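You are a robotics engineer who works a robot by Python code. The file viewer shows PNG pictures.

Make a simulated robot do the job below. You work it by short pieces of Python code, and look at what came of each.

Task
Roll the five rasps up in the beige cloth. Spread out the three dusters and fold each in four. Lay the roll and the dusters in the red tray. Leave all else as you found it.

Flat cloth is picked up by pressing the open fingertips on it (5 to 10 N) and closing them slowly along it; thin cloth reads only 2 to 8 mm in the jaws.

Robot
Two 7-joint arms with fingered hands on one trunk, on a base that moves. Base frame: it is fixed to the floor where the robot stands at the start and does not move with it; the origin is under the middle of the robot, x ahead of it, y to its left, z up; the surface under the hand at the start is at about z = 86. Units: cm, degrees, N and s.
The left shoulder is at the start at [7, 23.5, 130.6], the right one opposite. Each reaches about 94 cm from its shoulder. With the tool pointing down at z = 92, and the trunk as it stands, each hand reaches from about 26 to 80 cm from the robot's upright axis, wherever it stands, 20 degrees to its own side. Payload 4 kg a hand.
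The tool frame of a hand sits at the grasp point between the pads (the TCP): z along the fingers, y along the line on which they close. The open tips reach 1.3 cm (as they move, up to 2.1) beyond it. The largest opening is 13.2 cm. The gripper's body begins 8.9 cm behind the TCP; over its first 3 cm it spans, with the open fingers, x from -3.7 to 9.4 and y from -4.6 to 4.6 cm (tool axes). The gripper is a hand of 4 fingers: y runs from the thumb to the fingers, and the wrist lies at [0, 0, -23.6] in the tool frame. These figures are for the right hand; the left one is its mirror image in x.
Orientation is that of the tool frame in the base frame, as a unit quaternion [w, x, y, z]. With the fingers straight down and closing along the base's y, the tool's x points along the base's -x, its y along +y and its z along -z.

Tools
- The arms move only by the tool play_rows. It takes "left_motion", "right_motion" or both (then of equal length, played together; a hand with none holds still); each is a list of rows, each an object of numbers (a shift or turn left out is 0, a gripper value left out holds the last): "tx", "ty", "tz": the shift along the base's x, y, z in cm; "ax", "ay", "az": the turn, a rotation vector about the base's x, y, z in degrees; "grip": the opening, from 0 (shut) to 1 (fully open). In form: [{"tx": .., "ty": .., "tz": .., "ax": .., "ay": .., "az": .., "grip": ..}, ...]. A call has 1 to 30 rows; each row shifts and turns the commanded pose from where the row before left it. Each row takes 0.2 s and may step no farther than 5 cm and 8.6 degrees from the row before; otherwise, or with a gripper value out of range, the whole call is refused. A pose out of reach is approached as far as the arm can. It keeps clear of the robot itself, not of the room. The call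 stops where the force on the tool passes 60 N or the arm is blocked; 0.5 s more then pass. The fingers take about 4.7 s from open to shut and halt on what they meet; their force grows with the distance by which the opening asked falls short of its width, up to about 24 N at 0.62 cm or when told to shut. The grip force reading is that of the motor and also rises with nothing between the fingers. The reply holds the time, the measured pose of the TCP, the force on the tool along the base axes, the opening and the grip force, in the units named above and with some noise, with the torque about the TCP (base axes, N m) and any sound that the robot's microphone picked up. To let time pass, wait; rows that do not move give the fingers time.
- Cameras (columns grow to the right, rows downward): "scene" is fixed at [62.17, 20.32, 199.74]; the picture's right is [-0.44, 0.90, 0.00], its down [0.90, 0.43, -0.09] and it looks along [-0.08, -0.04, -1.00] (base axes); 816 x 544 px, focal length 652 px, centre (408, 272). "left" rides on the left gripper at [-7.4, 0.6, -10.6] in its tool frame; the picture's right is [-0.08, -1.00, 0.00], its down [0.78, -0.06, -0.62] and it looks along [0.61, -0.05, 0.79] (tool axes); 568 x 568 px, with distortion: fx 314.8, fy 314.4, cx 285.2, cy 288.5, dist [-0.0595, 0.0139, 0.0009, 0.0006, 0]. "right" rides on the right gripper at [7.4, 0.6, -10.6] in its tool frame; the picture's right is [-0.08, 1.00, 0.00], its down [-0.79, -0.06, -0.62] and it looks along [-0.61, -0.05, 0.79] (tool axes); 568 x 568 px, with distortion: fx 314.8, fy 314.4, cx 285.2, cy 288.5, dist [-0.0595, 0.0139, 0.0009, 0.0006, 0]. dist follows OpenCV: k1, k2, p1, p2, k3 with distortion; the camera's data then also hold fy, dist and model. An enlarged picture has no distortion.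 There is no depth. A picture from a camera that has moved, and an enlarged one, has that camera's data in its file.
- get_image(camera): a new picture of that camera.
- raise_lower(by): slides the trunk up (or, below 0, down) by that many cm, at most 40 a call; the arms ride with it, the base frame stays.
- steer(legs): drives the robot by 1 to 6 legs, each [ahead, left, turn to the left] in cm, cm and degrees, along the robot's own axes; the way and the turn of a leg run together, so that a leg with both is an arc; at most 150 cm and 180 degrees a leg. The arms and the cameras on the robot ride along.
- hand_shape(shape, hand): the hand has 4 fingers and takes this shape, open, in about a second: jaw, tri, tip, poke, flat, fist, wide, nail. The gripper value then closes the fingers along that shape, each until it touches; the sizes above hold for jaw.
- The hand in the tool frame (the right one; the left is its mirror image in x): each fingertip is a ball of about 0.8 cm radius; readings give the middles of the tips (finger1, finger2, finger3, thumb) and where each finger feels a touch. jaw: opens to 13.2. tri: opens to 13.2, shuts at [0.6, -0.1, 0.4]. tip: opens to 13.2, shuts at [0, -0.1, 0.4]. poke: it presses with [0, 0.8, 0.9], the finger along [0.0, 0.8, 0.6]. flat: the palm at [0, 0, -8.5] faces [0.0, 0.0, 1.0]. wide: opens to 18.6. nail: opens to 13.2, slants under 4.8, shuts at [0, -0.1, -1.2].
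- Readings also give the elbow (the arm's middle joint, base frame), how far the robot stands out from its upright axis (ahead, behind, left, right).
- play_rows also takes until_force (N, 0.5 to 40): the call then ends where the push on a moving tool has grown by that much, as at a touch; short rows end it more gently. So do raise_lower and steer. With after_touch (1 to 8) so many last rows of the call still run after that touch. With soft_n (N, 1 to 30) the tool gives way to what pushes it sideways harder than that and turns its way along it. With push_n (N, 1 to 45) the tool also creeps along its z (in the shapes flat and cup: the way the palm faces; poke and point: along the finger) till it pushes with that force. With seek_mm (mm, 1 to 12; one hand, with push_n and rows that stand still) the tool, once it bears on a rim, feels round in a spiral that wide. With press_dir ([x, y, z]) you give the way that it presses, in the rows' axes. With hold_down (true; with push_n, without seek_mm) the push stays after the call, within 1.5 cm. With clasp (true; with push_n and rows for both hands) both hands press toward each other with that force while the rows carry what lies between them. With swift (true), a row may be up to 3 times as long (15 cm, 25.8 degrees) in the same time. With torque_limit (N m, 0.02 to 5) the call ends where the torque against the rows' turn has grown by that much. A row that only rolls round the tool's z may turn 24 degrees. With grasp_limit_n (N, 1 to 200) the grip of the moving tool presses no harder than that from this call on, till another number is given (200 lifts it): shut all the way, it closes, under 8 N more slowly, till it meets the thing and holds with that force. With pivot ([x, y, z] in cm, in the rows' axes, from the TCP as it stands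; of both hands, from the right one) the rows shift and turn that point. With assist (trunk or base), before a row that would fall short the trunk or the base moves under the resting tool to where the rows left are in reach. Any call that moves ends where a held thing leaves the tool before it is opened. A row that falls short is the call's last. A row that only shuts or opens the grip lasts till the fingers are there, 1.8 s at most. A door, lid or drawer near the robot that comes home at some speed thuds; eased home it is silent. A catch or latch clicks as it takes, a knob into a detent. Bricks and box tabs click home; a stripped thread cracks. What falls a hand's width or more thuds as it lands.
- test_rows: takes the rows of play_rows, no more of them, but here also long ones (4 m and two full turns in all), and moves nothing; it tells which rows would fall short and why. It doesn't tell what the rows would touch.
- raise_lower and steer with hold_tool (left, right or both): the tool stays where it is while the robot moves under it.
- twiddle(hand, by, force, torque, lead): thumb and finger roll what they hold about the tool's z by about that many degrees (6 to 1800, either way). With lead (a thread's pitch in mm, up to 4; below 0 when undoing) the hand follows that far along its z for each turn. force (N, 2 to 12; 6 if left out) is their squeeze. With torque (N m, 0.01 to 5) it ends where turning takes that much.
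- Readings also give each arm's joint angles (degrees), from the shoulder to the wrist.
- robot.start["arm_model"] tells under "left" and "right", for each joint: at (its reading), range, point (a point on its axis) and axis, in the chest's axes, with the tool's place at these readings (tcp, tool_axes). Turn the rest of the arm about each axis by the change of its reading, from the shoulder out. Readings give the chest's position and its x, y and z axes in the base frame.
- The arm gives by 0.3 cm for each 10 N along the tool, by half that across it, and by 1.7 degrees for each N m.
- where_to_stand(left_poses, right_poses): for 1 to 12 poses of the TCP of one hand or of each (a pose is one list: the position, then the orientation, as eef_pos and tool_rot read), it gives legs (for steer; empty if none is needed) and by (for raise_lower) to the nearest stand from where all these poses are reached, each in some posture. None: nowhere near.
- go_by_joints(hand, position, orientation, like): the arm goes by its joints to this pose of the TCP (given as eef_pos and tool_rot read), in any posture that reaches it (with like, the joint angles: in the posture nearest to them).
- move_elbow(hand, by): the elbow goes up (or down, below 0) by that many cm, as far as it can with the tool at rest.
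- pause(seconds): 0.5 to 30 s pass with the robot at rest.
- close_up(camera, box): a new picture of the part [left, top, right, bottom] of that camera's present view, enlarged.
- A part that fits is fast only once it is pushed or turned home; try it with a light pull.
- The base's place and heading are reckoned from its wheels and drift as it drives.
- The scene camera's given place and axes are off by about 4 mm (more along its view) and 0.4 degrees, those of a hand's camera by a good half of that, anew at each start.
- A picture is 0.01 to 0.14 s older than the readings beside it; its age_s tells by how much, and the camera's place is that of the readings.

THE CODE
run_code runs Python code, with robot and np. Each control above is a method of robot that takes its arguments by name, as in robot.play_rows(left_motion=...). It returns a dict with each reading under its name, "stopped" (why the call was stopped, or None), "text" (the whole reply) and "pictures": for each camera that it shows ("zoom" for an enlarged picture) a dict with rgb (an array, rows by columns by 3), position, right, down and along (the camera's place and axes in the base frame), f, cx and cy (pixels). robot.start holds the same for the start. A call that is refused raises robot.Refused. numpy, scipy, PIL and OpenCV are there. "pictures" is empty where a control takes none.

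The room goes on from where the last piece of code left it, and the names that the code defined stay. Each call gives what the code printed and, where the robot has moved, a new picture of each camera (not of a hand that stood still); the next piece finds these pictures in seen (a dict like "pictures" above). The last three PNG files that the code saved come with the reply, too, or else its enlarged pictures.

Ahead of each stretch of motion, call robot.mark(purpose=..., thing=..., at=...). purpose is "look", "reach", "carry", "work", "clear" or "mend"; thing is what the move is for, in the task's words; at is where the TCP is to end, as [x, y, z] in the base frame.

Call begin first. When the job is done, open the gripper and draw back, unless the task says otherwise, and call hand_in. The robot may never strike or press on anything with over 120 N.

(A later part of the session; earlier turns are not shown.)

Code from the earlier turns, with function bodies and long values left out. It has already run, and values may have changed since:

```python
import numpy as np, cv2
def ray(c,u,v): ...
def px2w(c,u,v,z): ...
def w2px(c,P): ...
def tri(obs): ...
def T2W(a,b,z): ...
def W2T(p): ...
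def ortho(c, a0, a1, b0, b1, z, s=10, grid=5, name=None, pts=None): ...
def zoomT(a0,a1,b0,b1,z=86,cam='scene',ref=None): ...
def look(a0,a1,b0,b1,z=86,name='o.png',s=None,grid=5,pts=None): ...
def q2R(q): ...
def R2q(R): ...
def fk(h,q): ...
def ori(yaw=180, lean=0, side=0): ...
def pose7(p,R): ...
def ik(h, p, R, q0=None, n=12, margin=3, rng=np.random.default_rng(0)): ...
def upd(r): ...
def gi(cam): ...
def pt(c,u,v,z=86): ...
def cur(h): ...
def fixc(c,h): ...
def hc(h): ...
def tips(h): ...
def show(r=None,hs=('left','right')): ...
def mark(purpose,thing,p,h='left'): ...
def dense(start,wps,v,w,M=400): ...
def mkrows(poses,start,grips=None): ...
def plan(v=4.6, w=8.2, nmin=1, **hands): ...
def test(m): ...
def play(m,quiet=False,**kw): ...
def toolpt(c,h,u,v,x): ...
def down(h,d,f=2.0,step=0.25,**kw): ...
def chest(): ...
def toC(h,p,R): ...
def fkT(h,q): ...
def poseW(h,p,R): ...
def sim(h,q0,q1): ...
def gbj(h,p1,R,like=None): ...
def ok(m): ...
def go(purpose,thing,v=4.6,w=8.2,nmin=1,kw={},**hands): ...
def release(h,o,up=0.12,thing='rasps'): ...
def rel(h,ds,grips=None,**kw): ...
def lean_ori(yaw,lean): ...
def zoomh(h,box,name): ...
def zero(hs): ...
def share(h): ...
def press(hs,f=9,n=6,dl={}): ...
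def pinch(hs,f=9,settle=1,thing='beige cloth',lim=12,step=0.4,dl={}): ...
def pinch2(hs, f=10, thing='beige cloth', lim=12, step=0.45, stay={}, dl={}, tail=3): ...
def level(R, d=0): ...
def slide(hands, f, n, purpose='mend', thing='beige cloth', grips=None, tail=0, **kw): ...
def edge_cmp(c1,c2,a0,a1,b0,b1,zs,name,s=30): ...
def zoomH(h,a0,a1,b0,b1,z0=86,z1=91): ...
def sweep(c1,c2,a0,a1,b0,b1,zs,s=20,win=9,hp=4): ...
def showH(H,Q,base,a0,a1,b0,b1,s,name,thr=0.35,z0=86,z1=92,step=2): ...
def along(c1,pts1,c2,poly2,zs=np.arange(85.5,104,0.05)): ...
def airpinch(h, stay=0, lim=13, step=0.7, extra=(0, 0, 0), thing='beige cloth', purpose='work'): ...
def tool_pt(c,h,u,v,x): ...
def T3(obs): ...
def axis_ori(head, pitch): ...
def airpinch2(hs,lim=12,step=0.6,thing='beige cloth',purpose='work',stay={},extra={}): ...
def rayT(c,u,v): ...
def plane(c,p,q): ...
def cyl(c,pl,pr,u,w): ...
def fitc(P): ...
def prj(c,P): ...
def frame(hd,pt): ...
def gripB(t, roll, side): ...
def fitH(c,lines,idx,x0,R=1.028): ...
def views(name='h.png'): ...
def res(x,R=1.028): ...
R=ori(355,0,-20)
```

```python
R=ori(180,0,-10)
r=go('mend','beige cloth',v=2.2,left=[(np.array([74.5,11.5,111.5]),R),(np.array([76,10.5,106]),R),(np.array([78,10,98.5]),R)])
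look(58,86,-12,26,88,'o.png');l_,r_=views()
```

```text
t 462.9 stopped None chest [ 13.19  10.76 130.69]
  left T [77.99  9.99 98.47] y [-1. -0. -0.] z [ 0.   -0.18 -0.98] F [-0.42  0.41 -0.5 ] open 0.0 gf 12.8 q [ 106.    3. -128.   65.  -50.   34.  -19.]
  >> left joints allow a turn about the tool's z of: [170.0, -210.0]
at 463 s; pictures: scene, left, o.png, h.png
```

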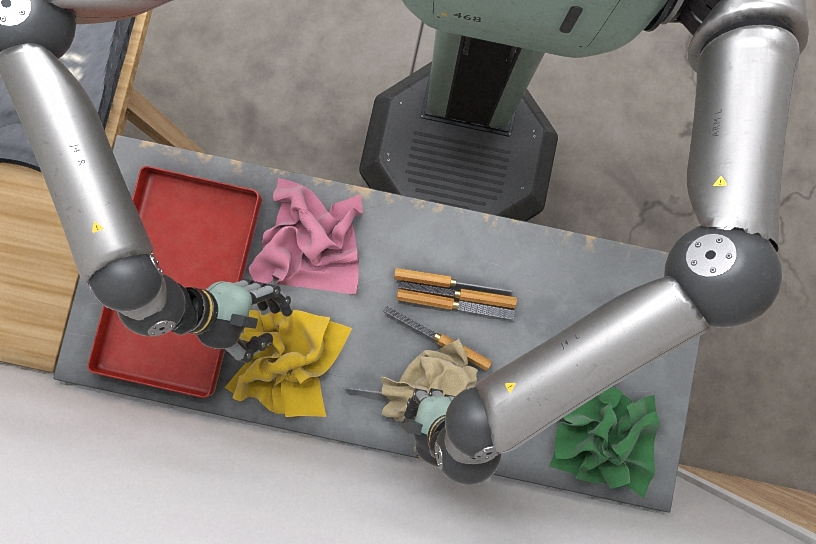

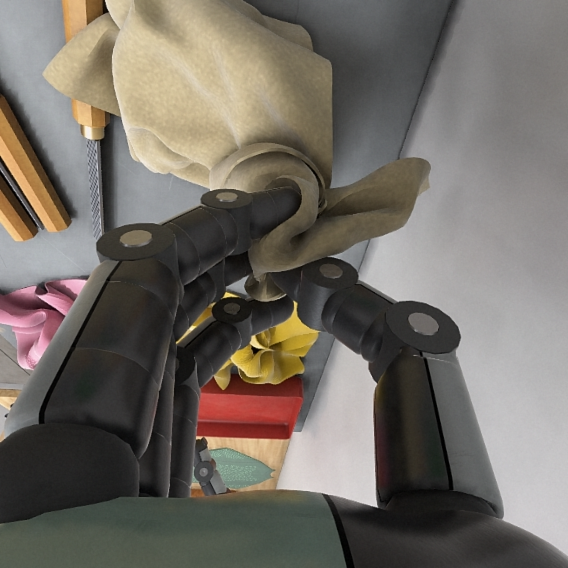

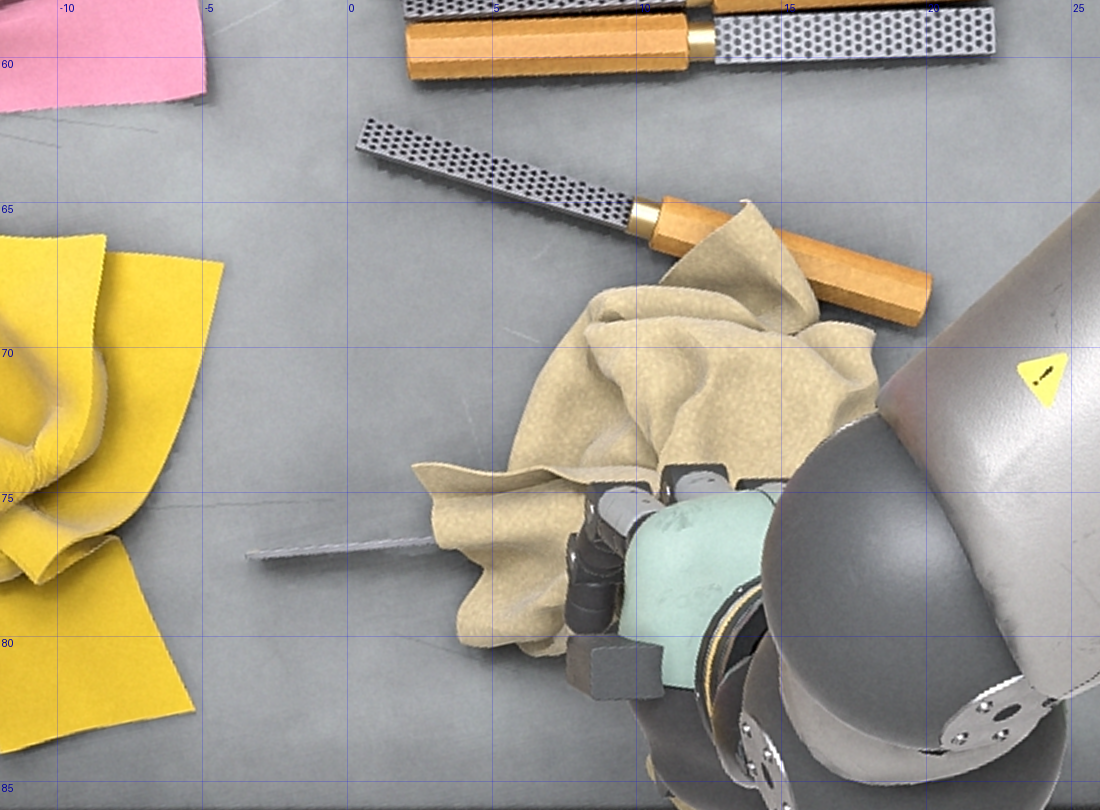

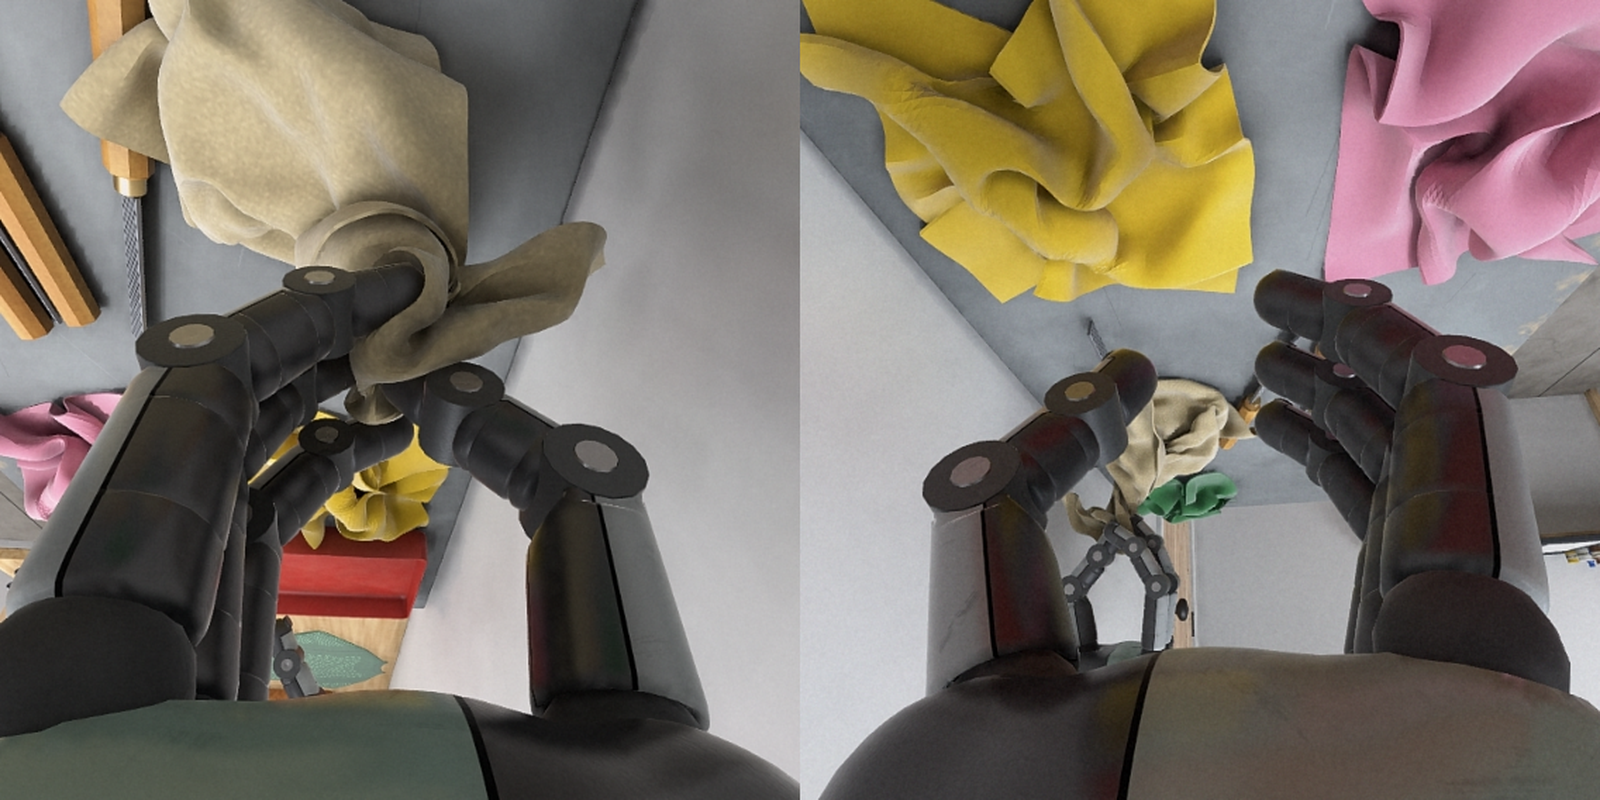

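```python
R=ori(180,0,-10)
r=go('mend','beige cloth',v=2.2,left=[(np.array([73.5,5.5,97]),R),(np.array([69.5,1.5,92.5]),R),(np.array([68.5,0.3,88.8]),ori(180,0,-6))])
look(58,86,-12,26,88,'o.png');l_,r_=views()
```

```text
t 466.0 stopped None chest [ 13.05  10.7  130.69]
  left T [68.49  0.27 89.  ] y [-1.  0.  0.] z [-0.  -0.1 -1. ] F [-2.01  0.18  5.2 ] open 0.0 gf 13.2 q [  97.   -9. -125.   69.  -52.   20.   -7.]
  >> left joints allow a turn about the tool's z of: [180.0, -200.0]
at 466 s; pictures: scene, left, o.png, h.png
```

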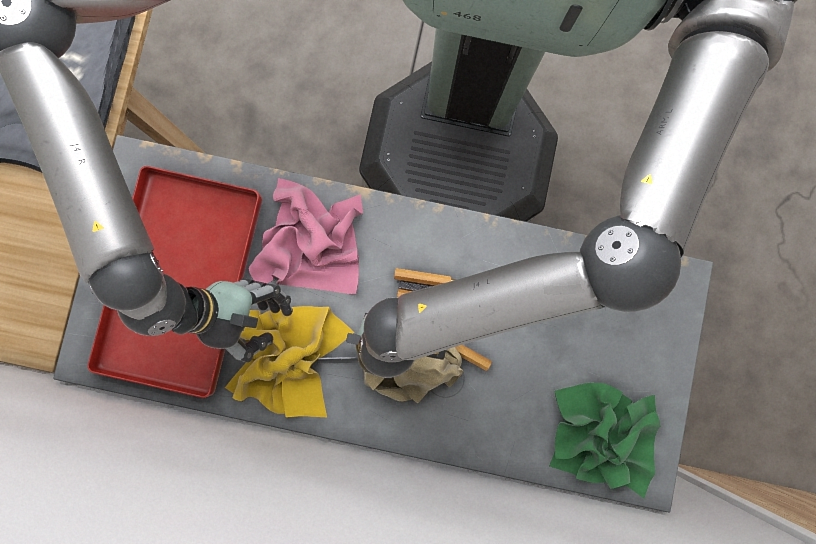

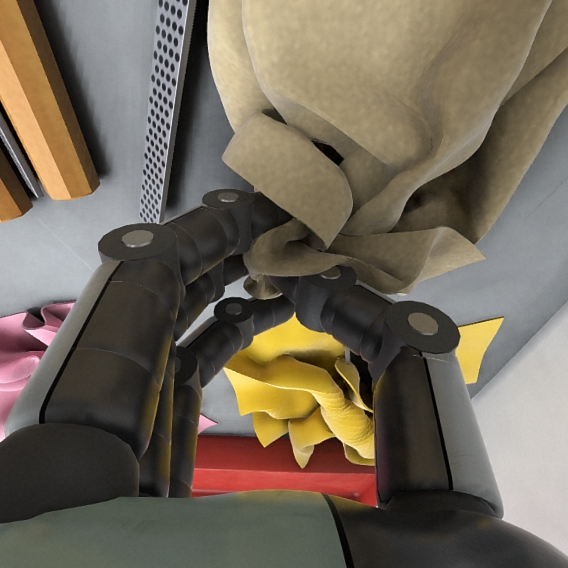

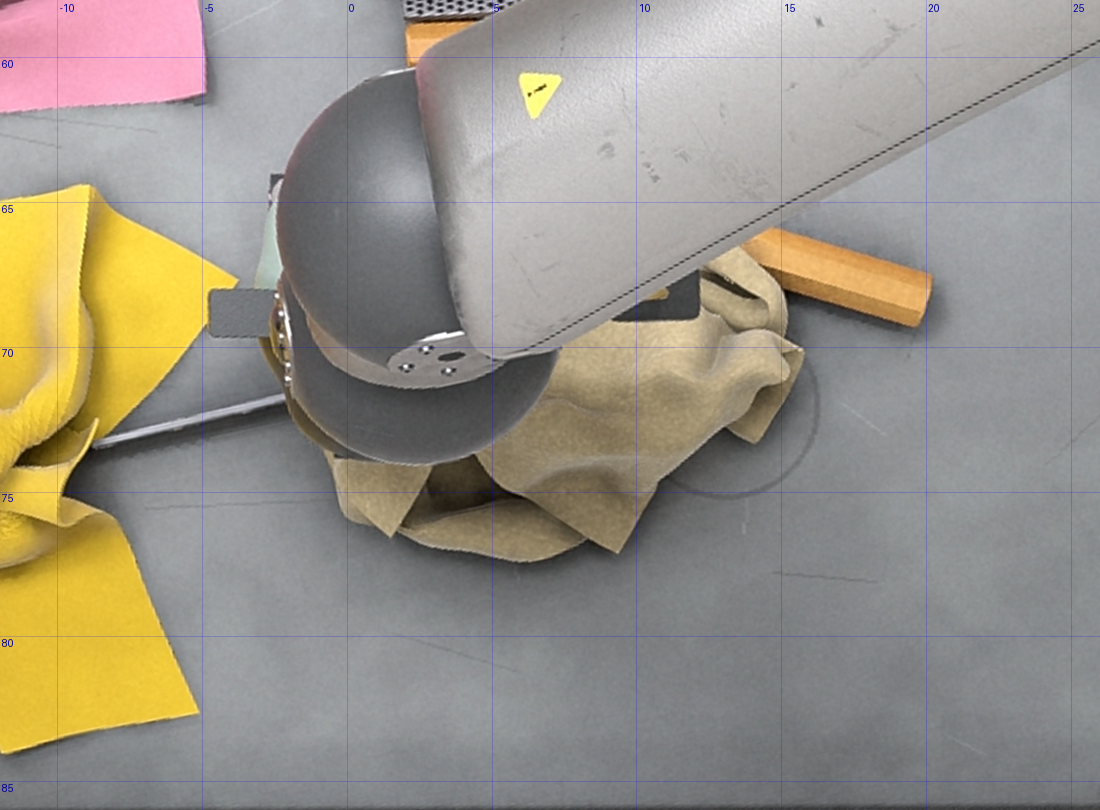

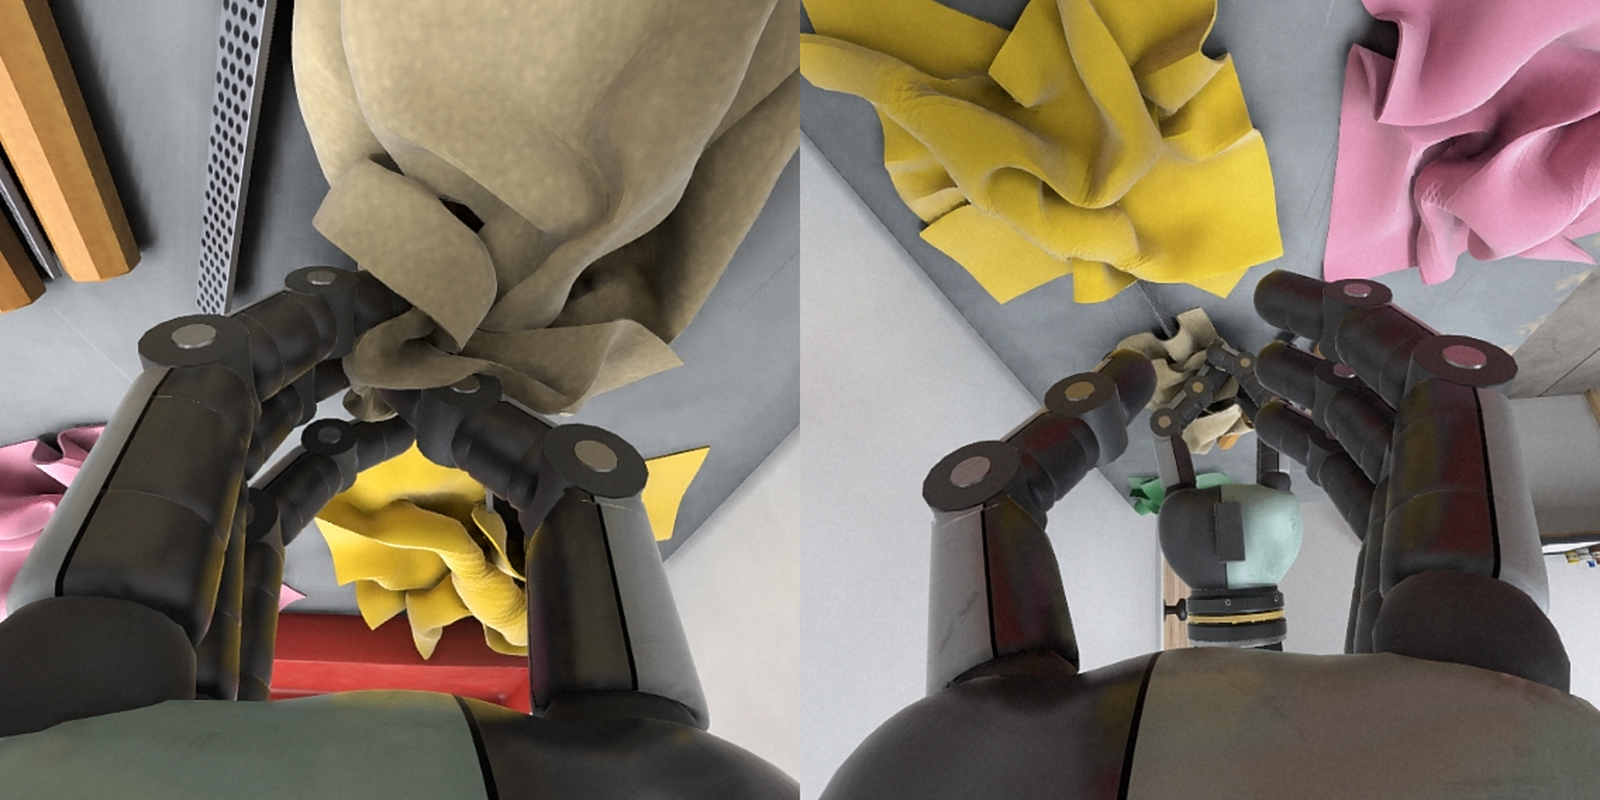

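```python
R=ori(180,0,-6)
r=go('mend','beige cloth',v=2.0,left=[(np.array([69.0,3.5,90.0]),R),(np.array([73.0,5.5,90.2]),R)])
r=go('mend','rasp stuck in the cloth',v=2.5,nmin=10,left=[(np.array([73.0,5.5,90.4]),R,3.5),(np.array([73.2,6,93]),R,4),(np.array([74,10,98]),ori(185,0,-6),3),(np.array([75,25,98]),ori(190,0,-10),3)])
look(58,86,-12,26,88,'o.png');l_,r_=views()
```

```text
t 467.7 stopped None chest [ 13.13  10.72 130.68]
  left T [73.04  5.58 90.  ] y [-1.  0.  0.] z [-0.   -0.1  -0.99] F [-1.04 -0.06  0.6 ] open 0.0 gf 13.2 q [  98.   -4. -127.   66.  -51.   24.  -14.]
  >> left joints allow a turn about the tool's z of: [170.0, -210.0]
t 470.7 stopped None chest [ 13.15  10.82 130.55]
  left T [74.98 25.06 98.03] y [-0.98 -0.18  0.03] z [ 0.01 -0.17 -0.98] F [-0.32 -0.03  0.2 ] open 2.98 gf 0.0 q [ 109.   26. -126.   83.  -54.   25.  -20.]
  >> left joints allow a turn about the tool's z of: [160.0, -200.0]
at 471 s; pictures: scene, left, o.png, h.png
```

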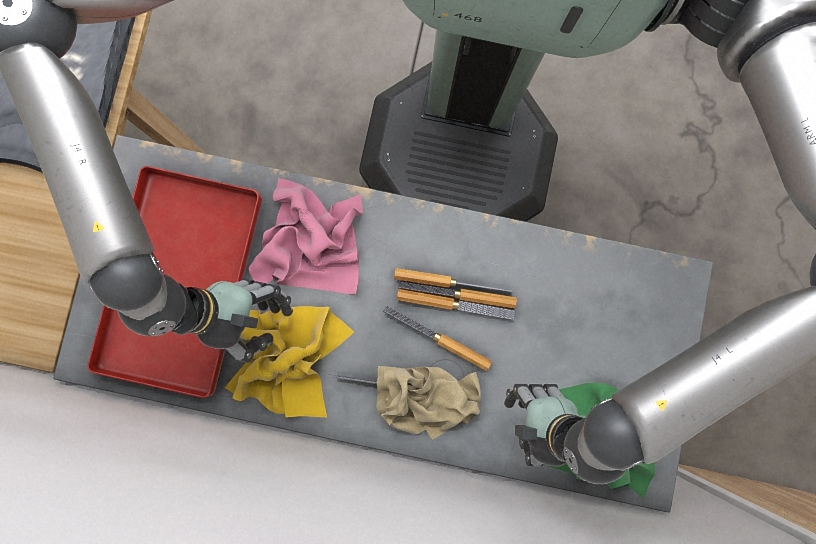

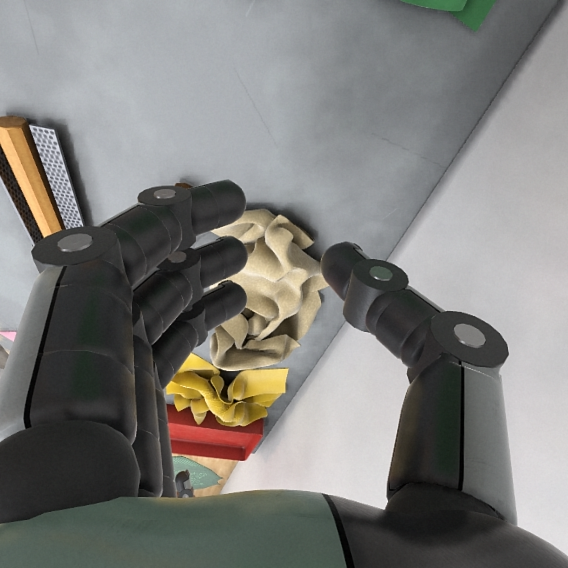

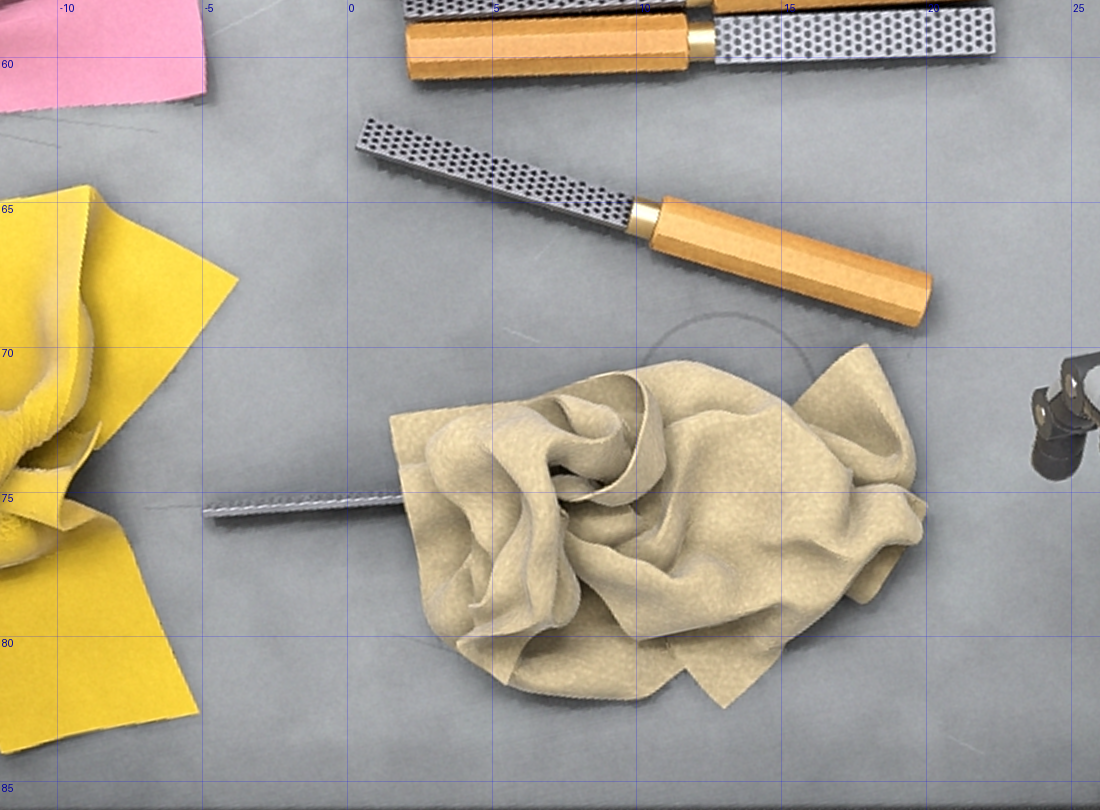

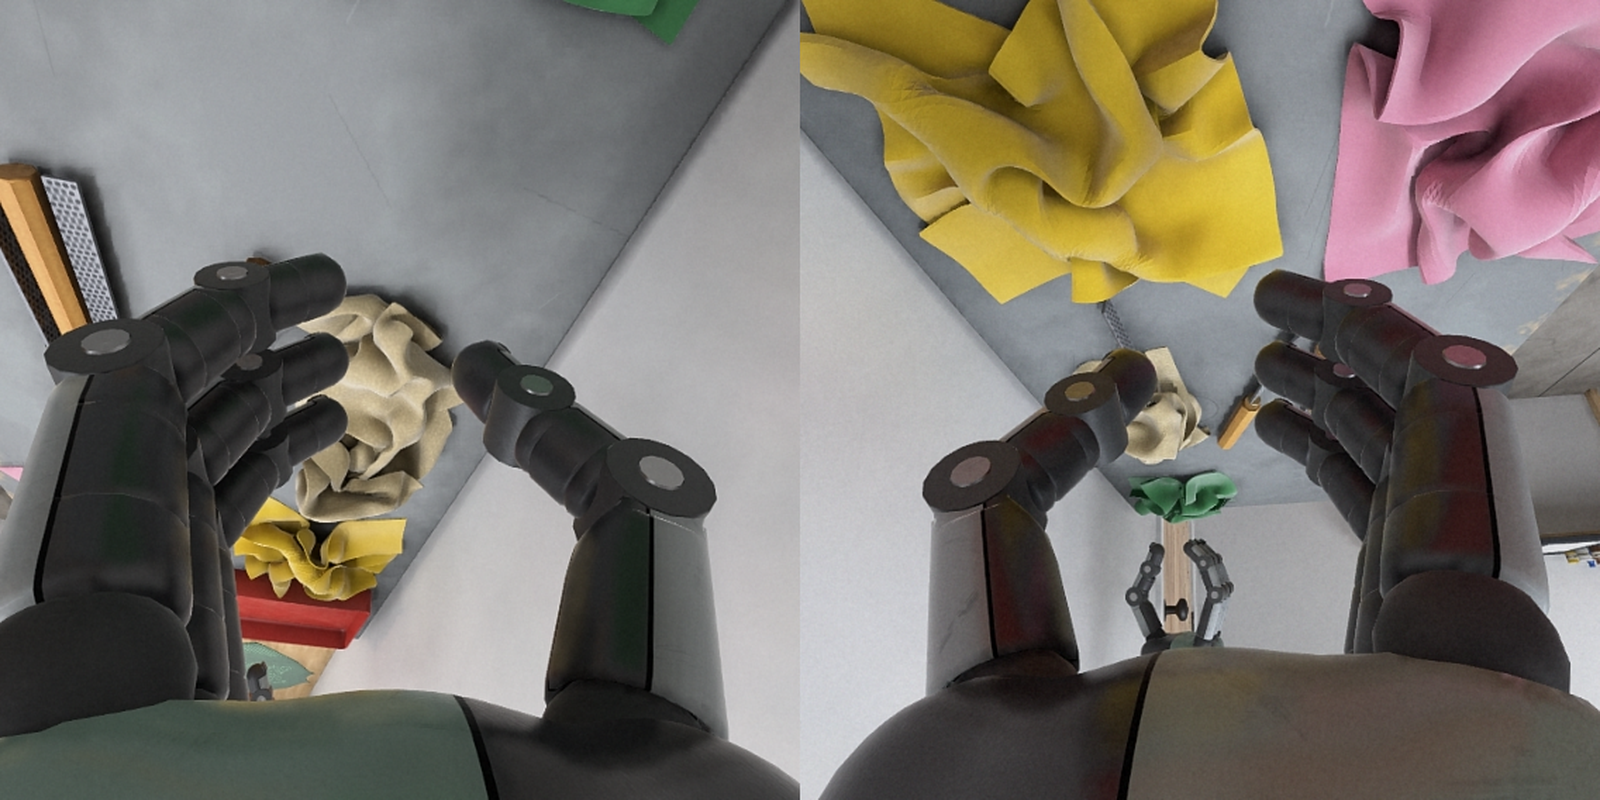

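```python
c,_=look(67,85,-1,22,88,'o.png',grid=2)
zl=zoomh('left',[190,190,370,370],'zl.png')
zr=zoomh('right',[180,190,330,340],'zr.png')
```

```text
at 471 s; pictures: o.png, zl.png, zr.png
```

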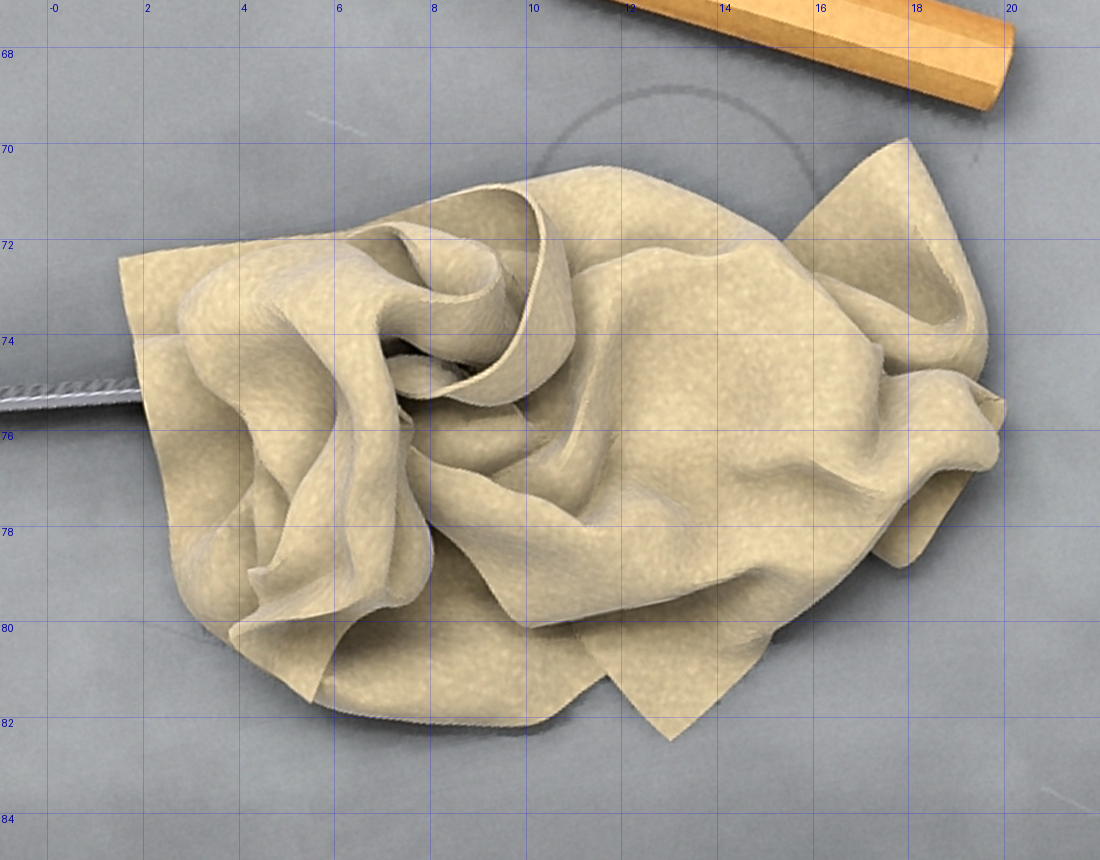

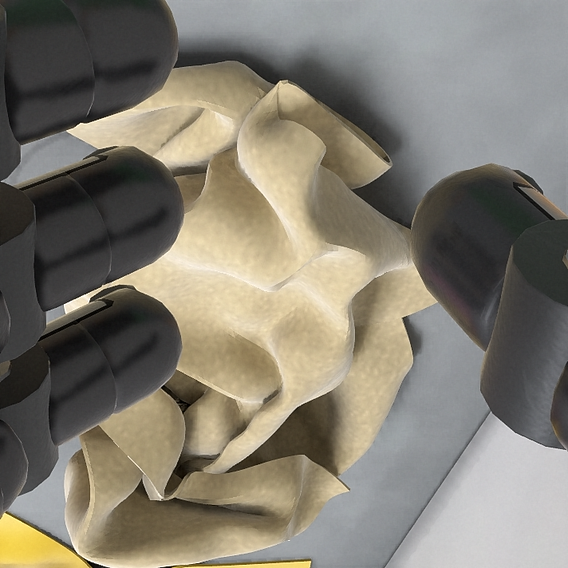

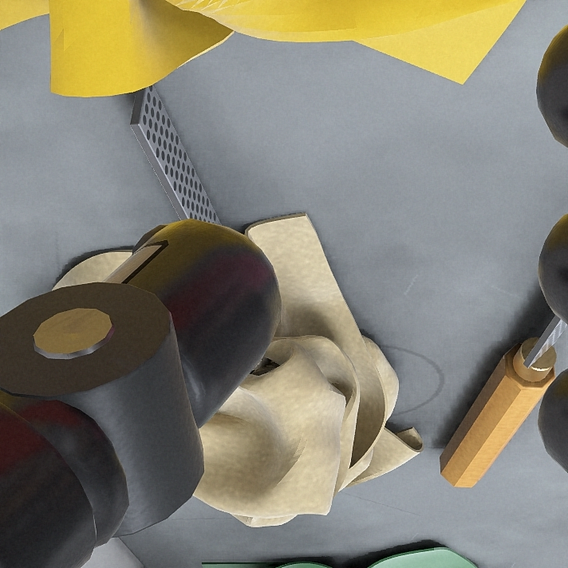

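```python
def oz(c,a,b,z): return tuple(w2px(c,[T2W(a,b,z)])[0])
for (a_,b_),uv in [((76.3,7.6),(215,470)),((80.1,10),(348,372)),((78.9,14.9),(368,255)),((82.45,13.05),(439,305)),((78.85,17.85),(391,164)),((75.4,20),(285,81)),((81.65,5.55),(350,488)),((77.3,17.3),(350,250))]:
    print((a_,b_),T3([(c,*oz(c,a_,b_,88)),(zl,*uv)]))
```

```text
(76.3, 7.6) (array([76.25,  7.56, 90.23]), [0.17, 0.17])
(80.1, 10) (array([80.12, 10.02, 87.3 ]), [0.08, 0.08])
(78.9, 14.9) (array([79.08, 15.  , 87.02]), [0.06, 0.06])
(82.45, 13.05) (array([82.38, 13.08, 86.47]), [0.31, 0.31])
(78.85, 17.85) (array([78.94, 18.  , 86.54]), [0.09, 0.09])
(75.4, 20) (array([75.45, 20.12, 87.08]), [0.04, 0.04])
(81.65, 5.55) (array([81.5 ,  5.54, 88.72]), [0.04, 0.04])
(77.3, 17.3) (array([77.54, 17.22, 89.36]), [0.39, 0.39])
at 471 s; pictures: none, as the robot has not moved
```

```python
R=ori(180,8,9)
r=go('mend','beige cloth',v=4.0,right=[(np.array([74,5,99.]),ori(180,4,15),4.0),(np.array([75.7,18.2,95.]),R,4.0),(np.array([75.8,18.6,92.0]),R,4.0)],left=[(np.array([70,38,100.]),ori(185,0,-12),3)])
l_,r_=views()
```

```text
t 474.2 stopped None chest [ 13.17  11.1  130.56]
  right T [75.82 18.62 91.97] y [-0.99  0.01 -0.14] z [ 0.14  0.16 -0.98] F [-0.17 -0.27  0.3 ] open 3.94 gf 0.1 q [  95.   -6. -118.   60.  -56.   14.  -18.]
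  left T [70.07 37.88 99.98] y [-1.   -0.08  0.02] z [-0.   -0.21 -0.98] F [-0.29 -0.34  0.2 ] open 2.98 gf 0.0 q [ 112.   46. -125.   93.  -62.   23.  -39.]
  >> left joints allow a turn about the tool's z of: [140.0, -220.0] | right joints allow a turn about the tool's z of: [220.0, -180.0]
at 474 s; pictures: scene, right, left, h.png
```

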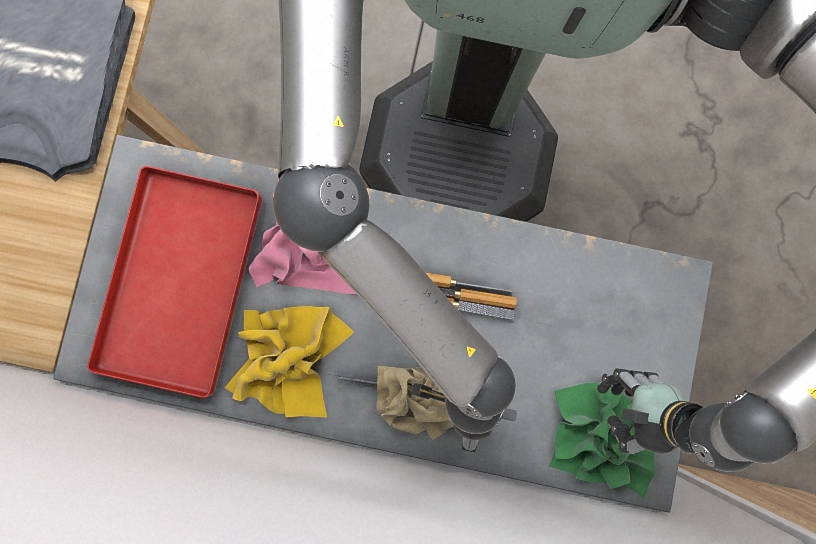

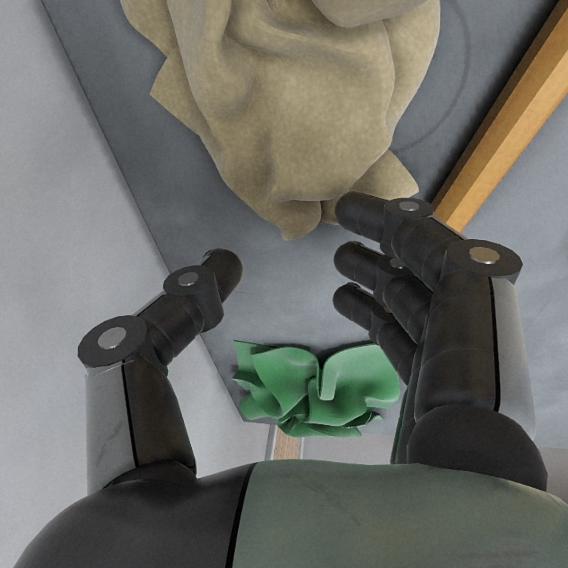

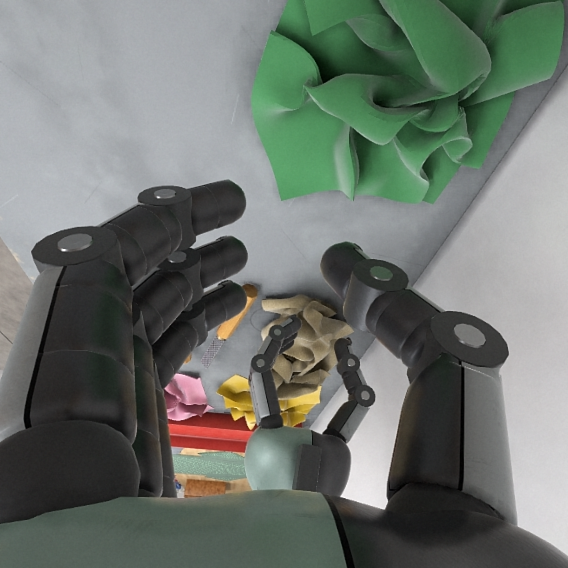

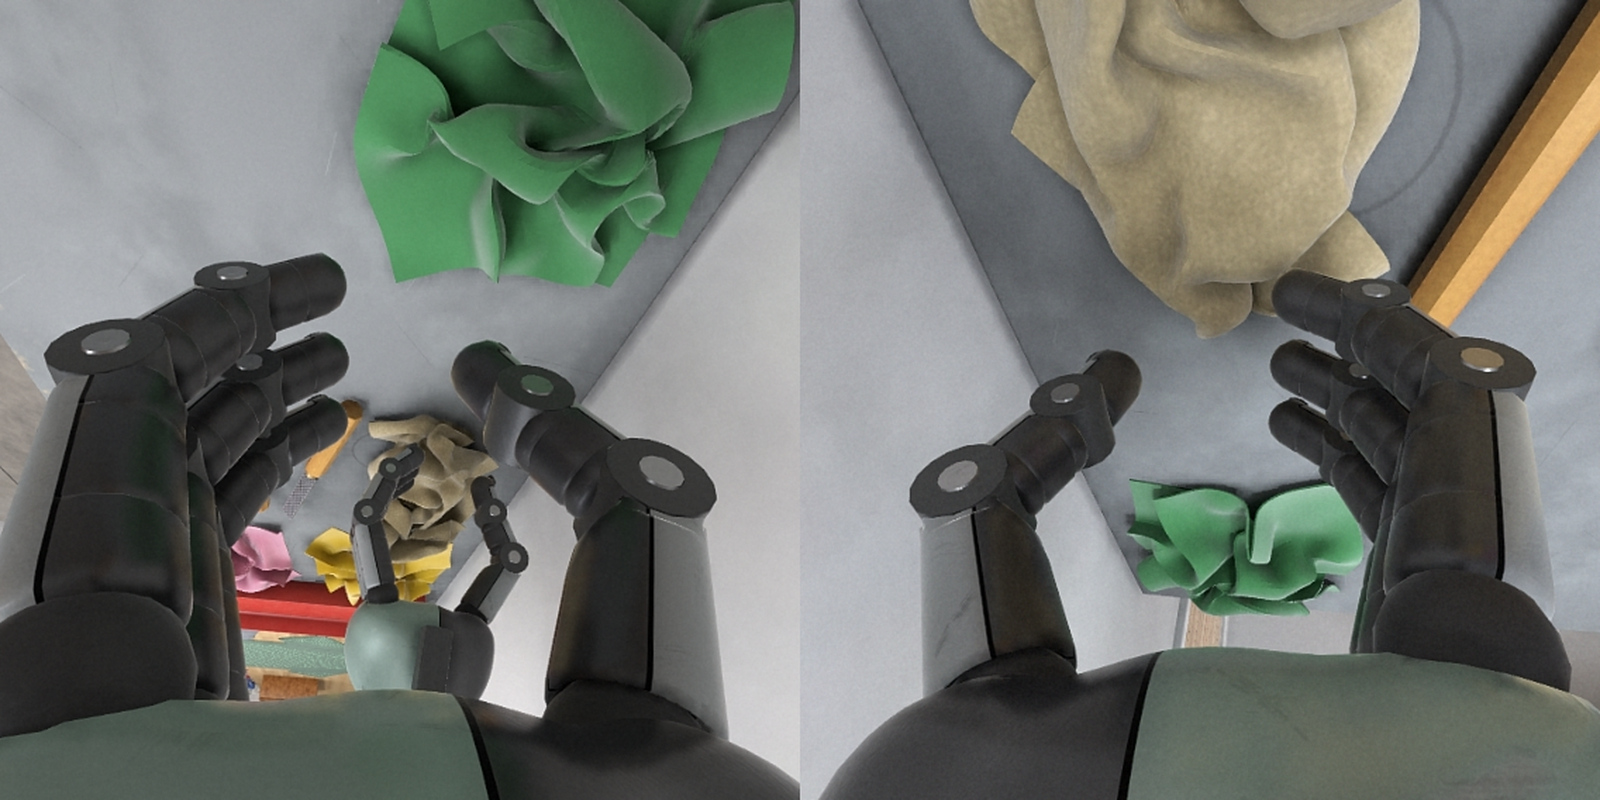

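```python
for (a_,b_),uv in [((76.7,19.85),(287,240)),((82.45,13.05),(150,94)),((69.9,18.0),(419,190))]:
    print((a_,b_),T3([(c,*oz(c,a_,b_,88)),(r_,*uv)]))
print(T3([(zl,322,143),(r_,287,240)]))
zr=zoomh('right',[200,130,400,330],'zr.png');print(np.round(tips('right'),2))
```

```text
(76.7, 19.85) (array([76.5 , 19.84, 88.23]), [0.17, 0.17])
(82.45, 13.05) (array([82.86, 13.3 , 85.21]), [0.06, 0.06])
(69.9, 18.0) (array([69.87, 18.12, 86.36]), [0.12, 0.12])
(array([76.4 , 19.66, 88.49]), [0.12, 0.12])
[[73.18 16.42 90.7 ]
 [73.16 18.72 91.03]
 [73.12 21.02 91.47]
 [78.83 18.67 91.97]]
at 474 s; pictures: zr.png
```

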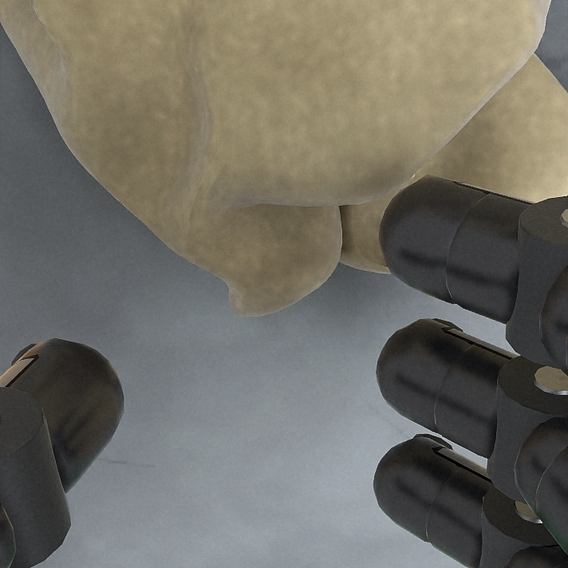

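```python
R=ori(180,1,10)
r=go('mend','beige cloth',v=1.5,right=[(np.array([75.85,18.4,88.35]),R,3.3)])
zr=zoomh('right',[180,130,400,350],'zr.png');print(np.round(tips('right'),2))
```

```text
t 475.4 stopped None chest [ 13.17  11.13 130.57]
  right T [75.88 18.45 88.41] y [-1.    0.   -0.02] z [ 0.02  0.18 -0.98] F [-0.68 -0.25  2.  ] open 3.2 gf 0.1 q [  90.  -11. -122.   46.  -55.   25.  -24.]
  >> right joints allow a turn about the tool's z of: [240.0, -170.0]
[[73.34 16.26 87.34]
 [73.54 18.55 87.86]
 [73.44 20.8  88.33]
 [78.38 18.55 88.04]]
at 476 s; pictures: scene, right, zr.png
```

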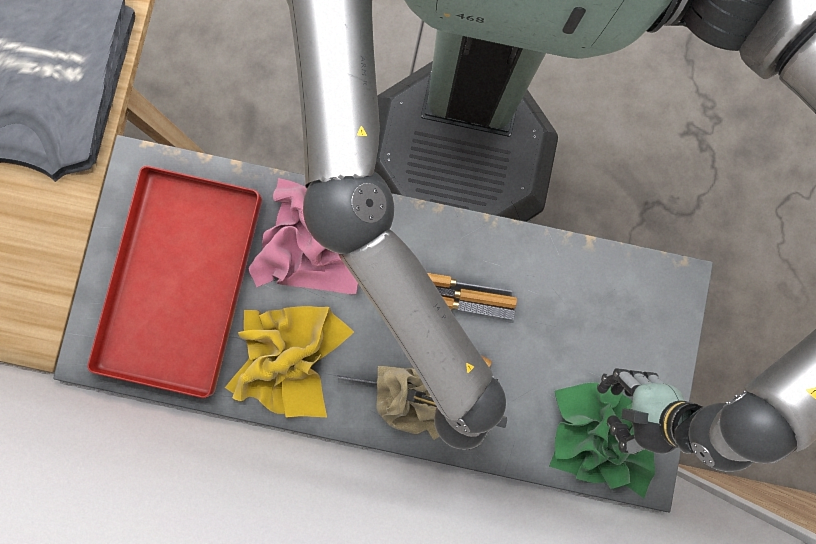

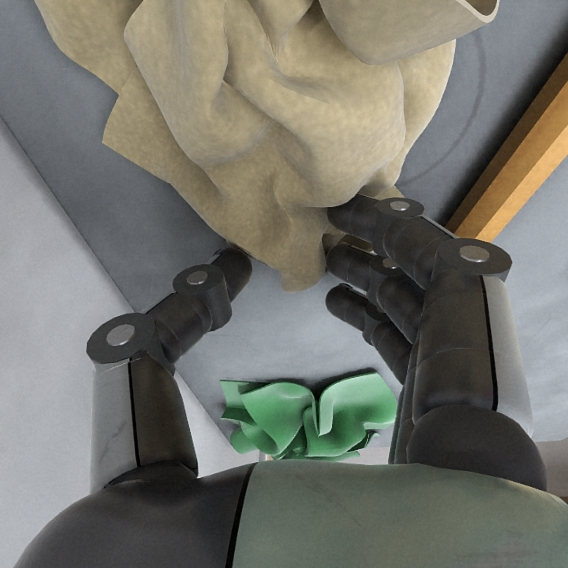

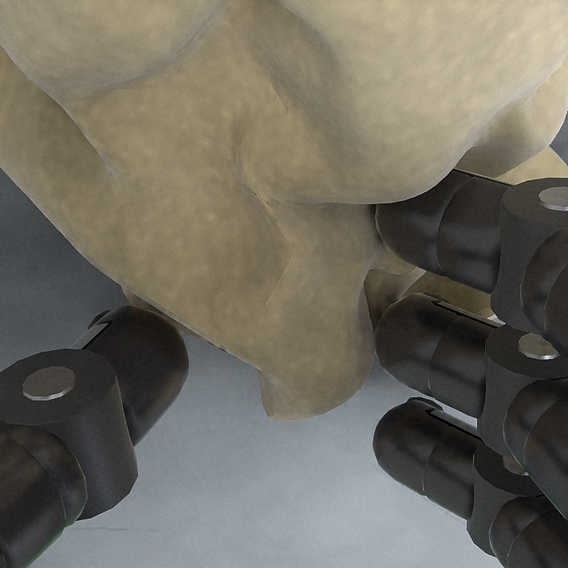

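```python
r=go('mend','beige cloth',v=1.5,right=[(np.array([75.8,18.15,88.0]),ori(180,1,5),3.0)])
r=airpinch('right',0,12,0.6,purpose='mend')
zr=zoomh('right',[180,130,400,350],'zr.png');print(np.round(tips('right'),2))
```

```text
t 477.2 stopped None chest [ 13.16  11.16 130.56]
  right T [75.86 18.09 87.92] y [-1.   -0.   -0.02] z [ 0.02  0.09 -1.  ] F [-0.68  0.16  1.  ] open 2.41 gf 0.7 q [  89.  -17. -128.   38.  -59.   29.  -25.]
  >> right joints allow a turn about the tool's z of: [220.0, -170.0]
t 479.1 stopped None chest [ 13.16  11.16 130.56]
  right T [75.82 18.1  87.93] y [-1.   -0.   -0.02] z [ 0.02  0.09 -1.  ] F [-0.63 -0.47  0.8 ] open 0.61 gf 11.8 q [  89.  -17. -127.   38.  -59.   29.  -25.]
  >> left_mean force: [-0.25, -0.13, 0.06] | right_mean force: [-0.66, -0.41, 1.08] | right joints allow a turn about the tool's z of: [220.0, -170.0]
[[2.29, 0.58, 0.3], [-0.03, 1.04, 0.6], [-2.22, 0.61, 0.35], [0.06, -0.43, 0.04]]
[[75.25 15.84 87.42]
 [74.79 18.18 87.32]
 [75.21 20.34 87.76]
 [76.25 18.04 87.89]]
at 479 s; pictures: scene, right, zr.png
```

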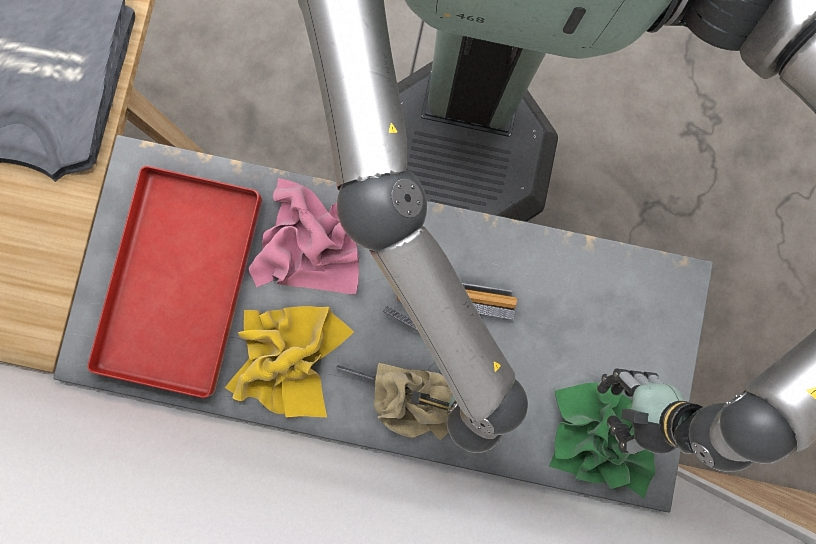

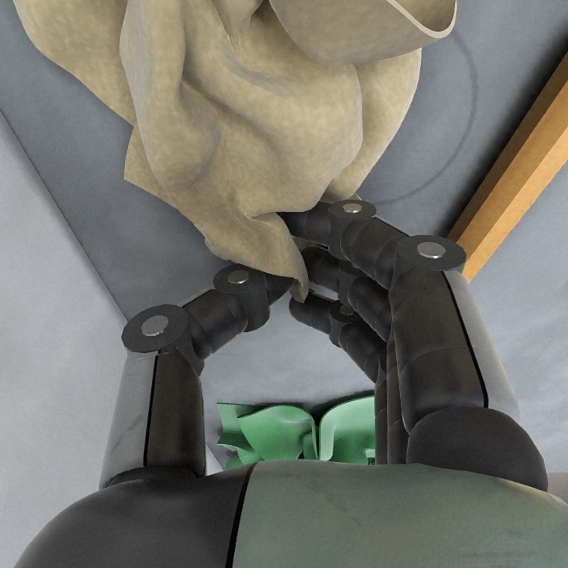

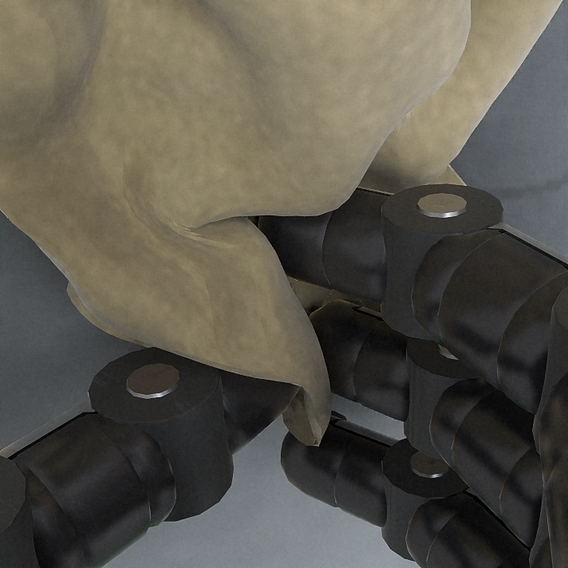

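```python
r=go('mend','beige cloth',v=1.6,right=[(np.array([75.6,17.6,92.0]),ori(180,2,8)),(np.array([74.5,12,98.5]),ori(180,2,10)),(np.array([73.5,5,101]),ori(180,2,10))])
look(58,86,-12,26,88,'o.png');l_,r_=views()
```

```text
t 483.1 stopped None chest [ 13.17  11.05 130.68]
  right T [ 73.47   4.97 101.04] y [-1.    0.01 -0.03] z [ 0.03  0.17 -0.99] F [-0.58 -0.68  0.3 ] open 0.29 gf 12.0 q [ 106.   16. -114.   82.  -63.   20.  -22.]
  >> right joints allow a turn about the tool's z of: [200.0, -170.0]
at 483 s; pictures: scene, right, o.png, h.png
```

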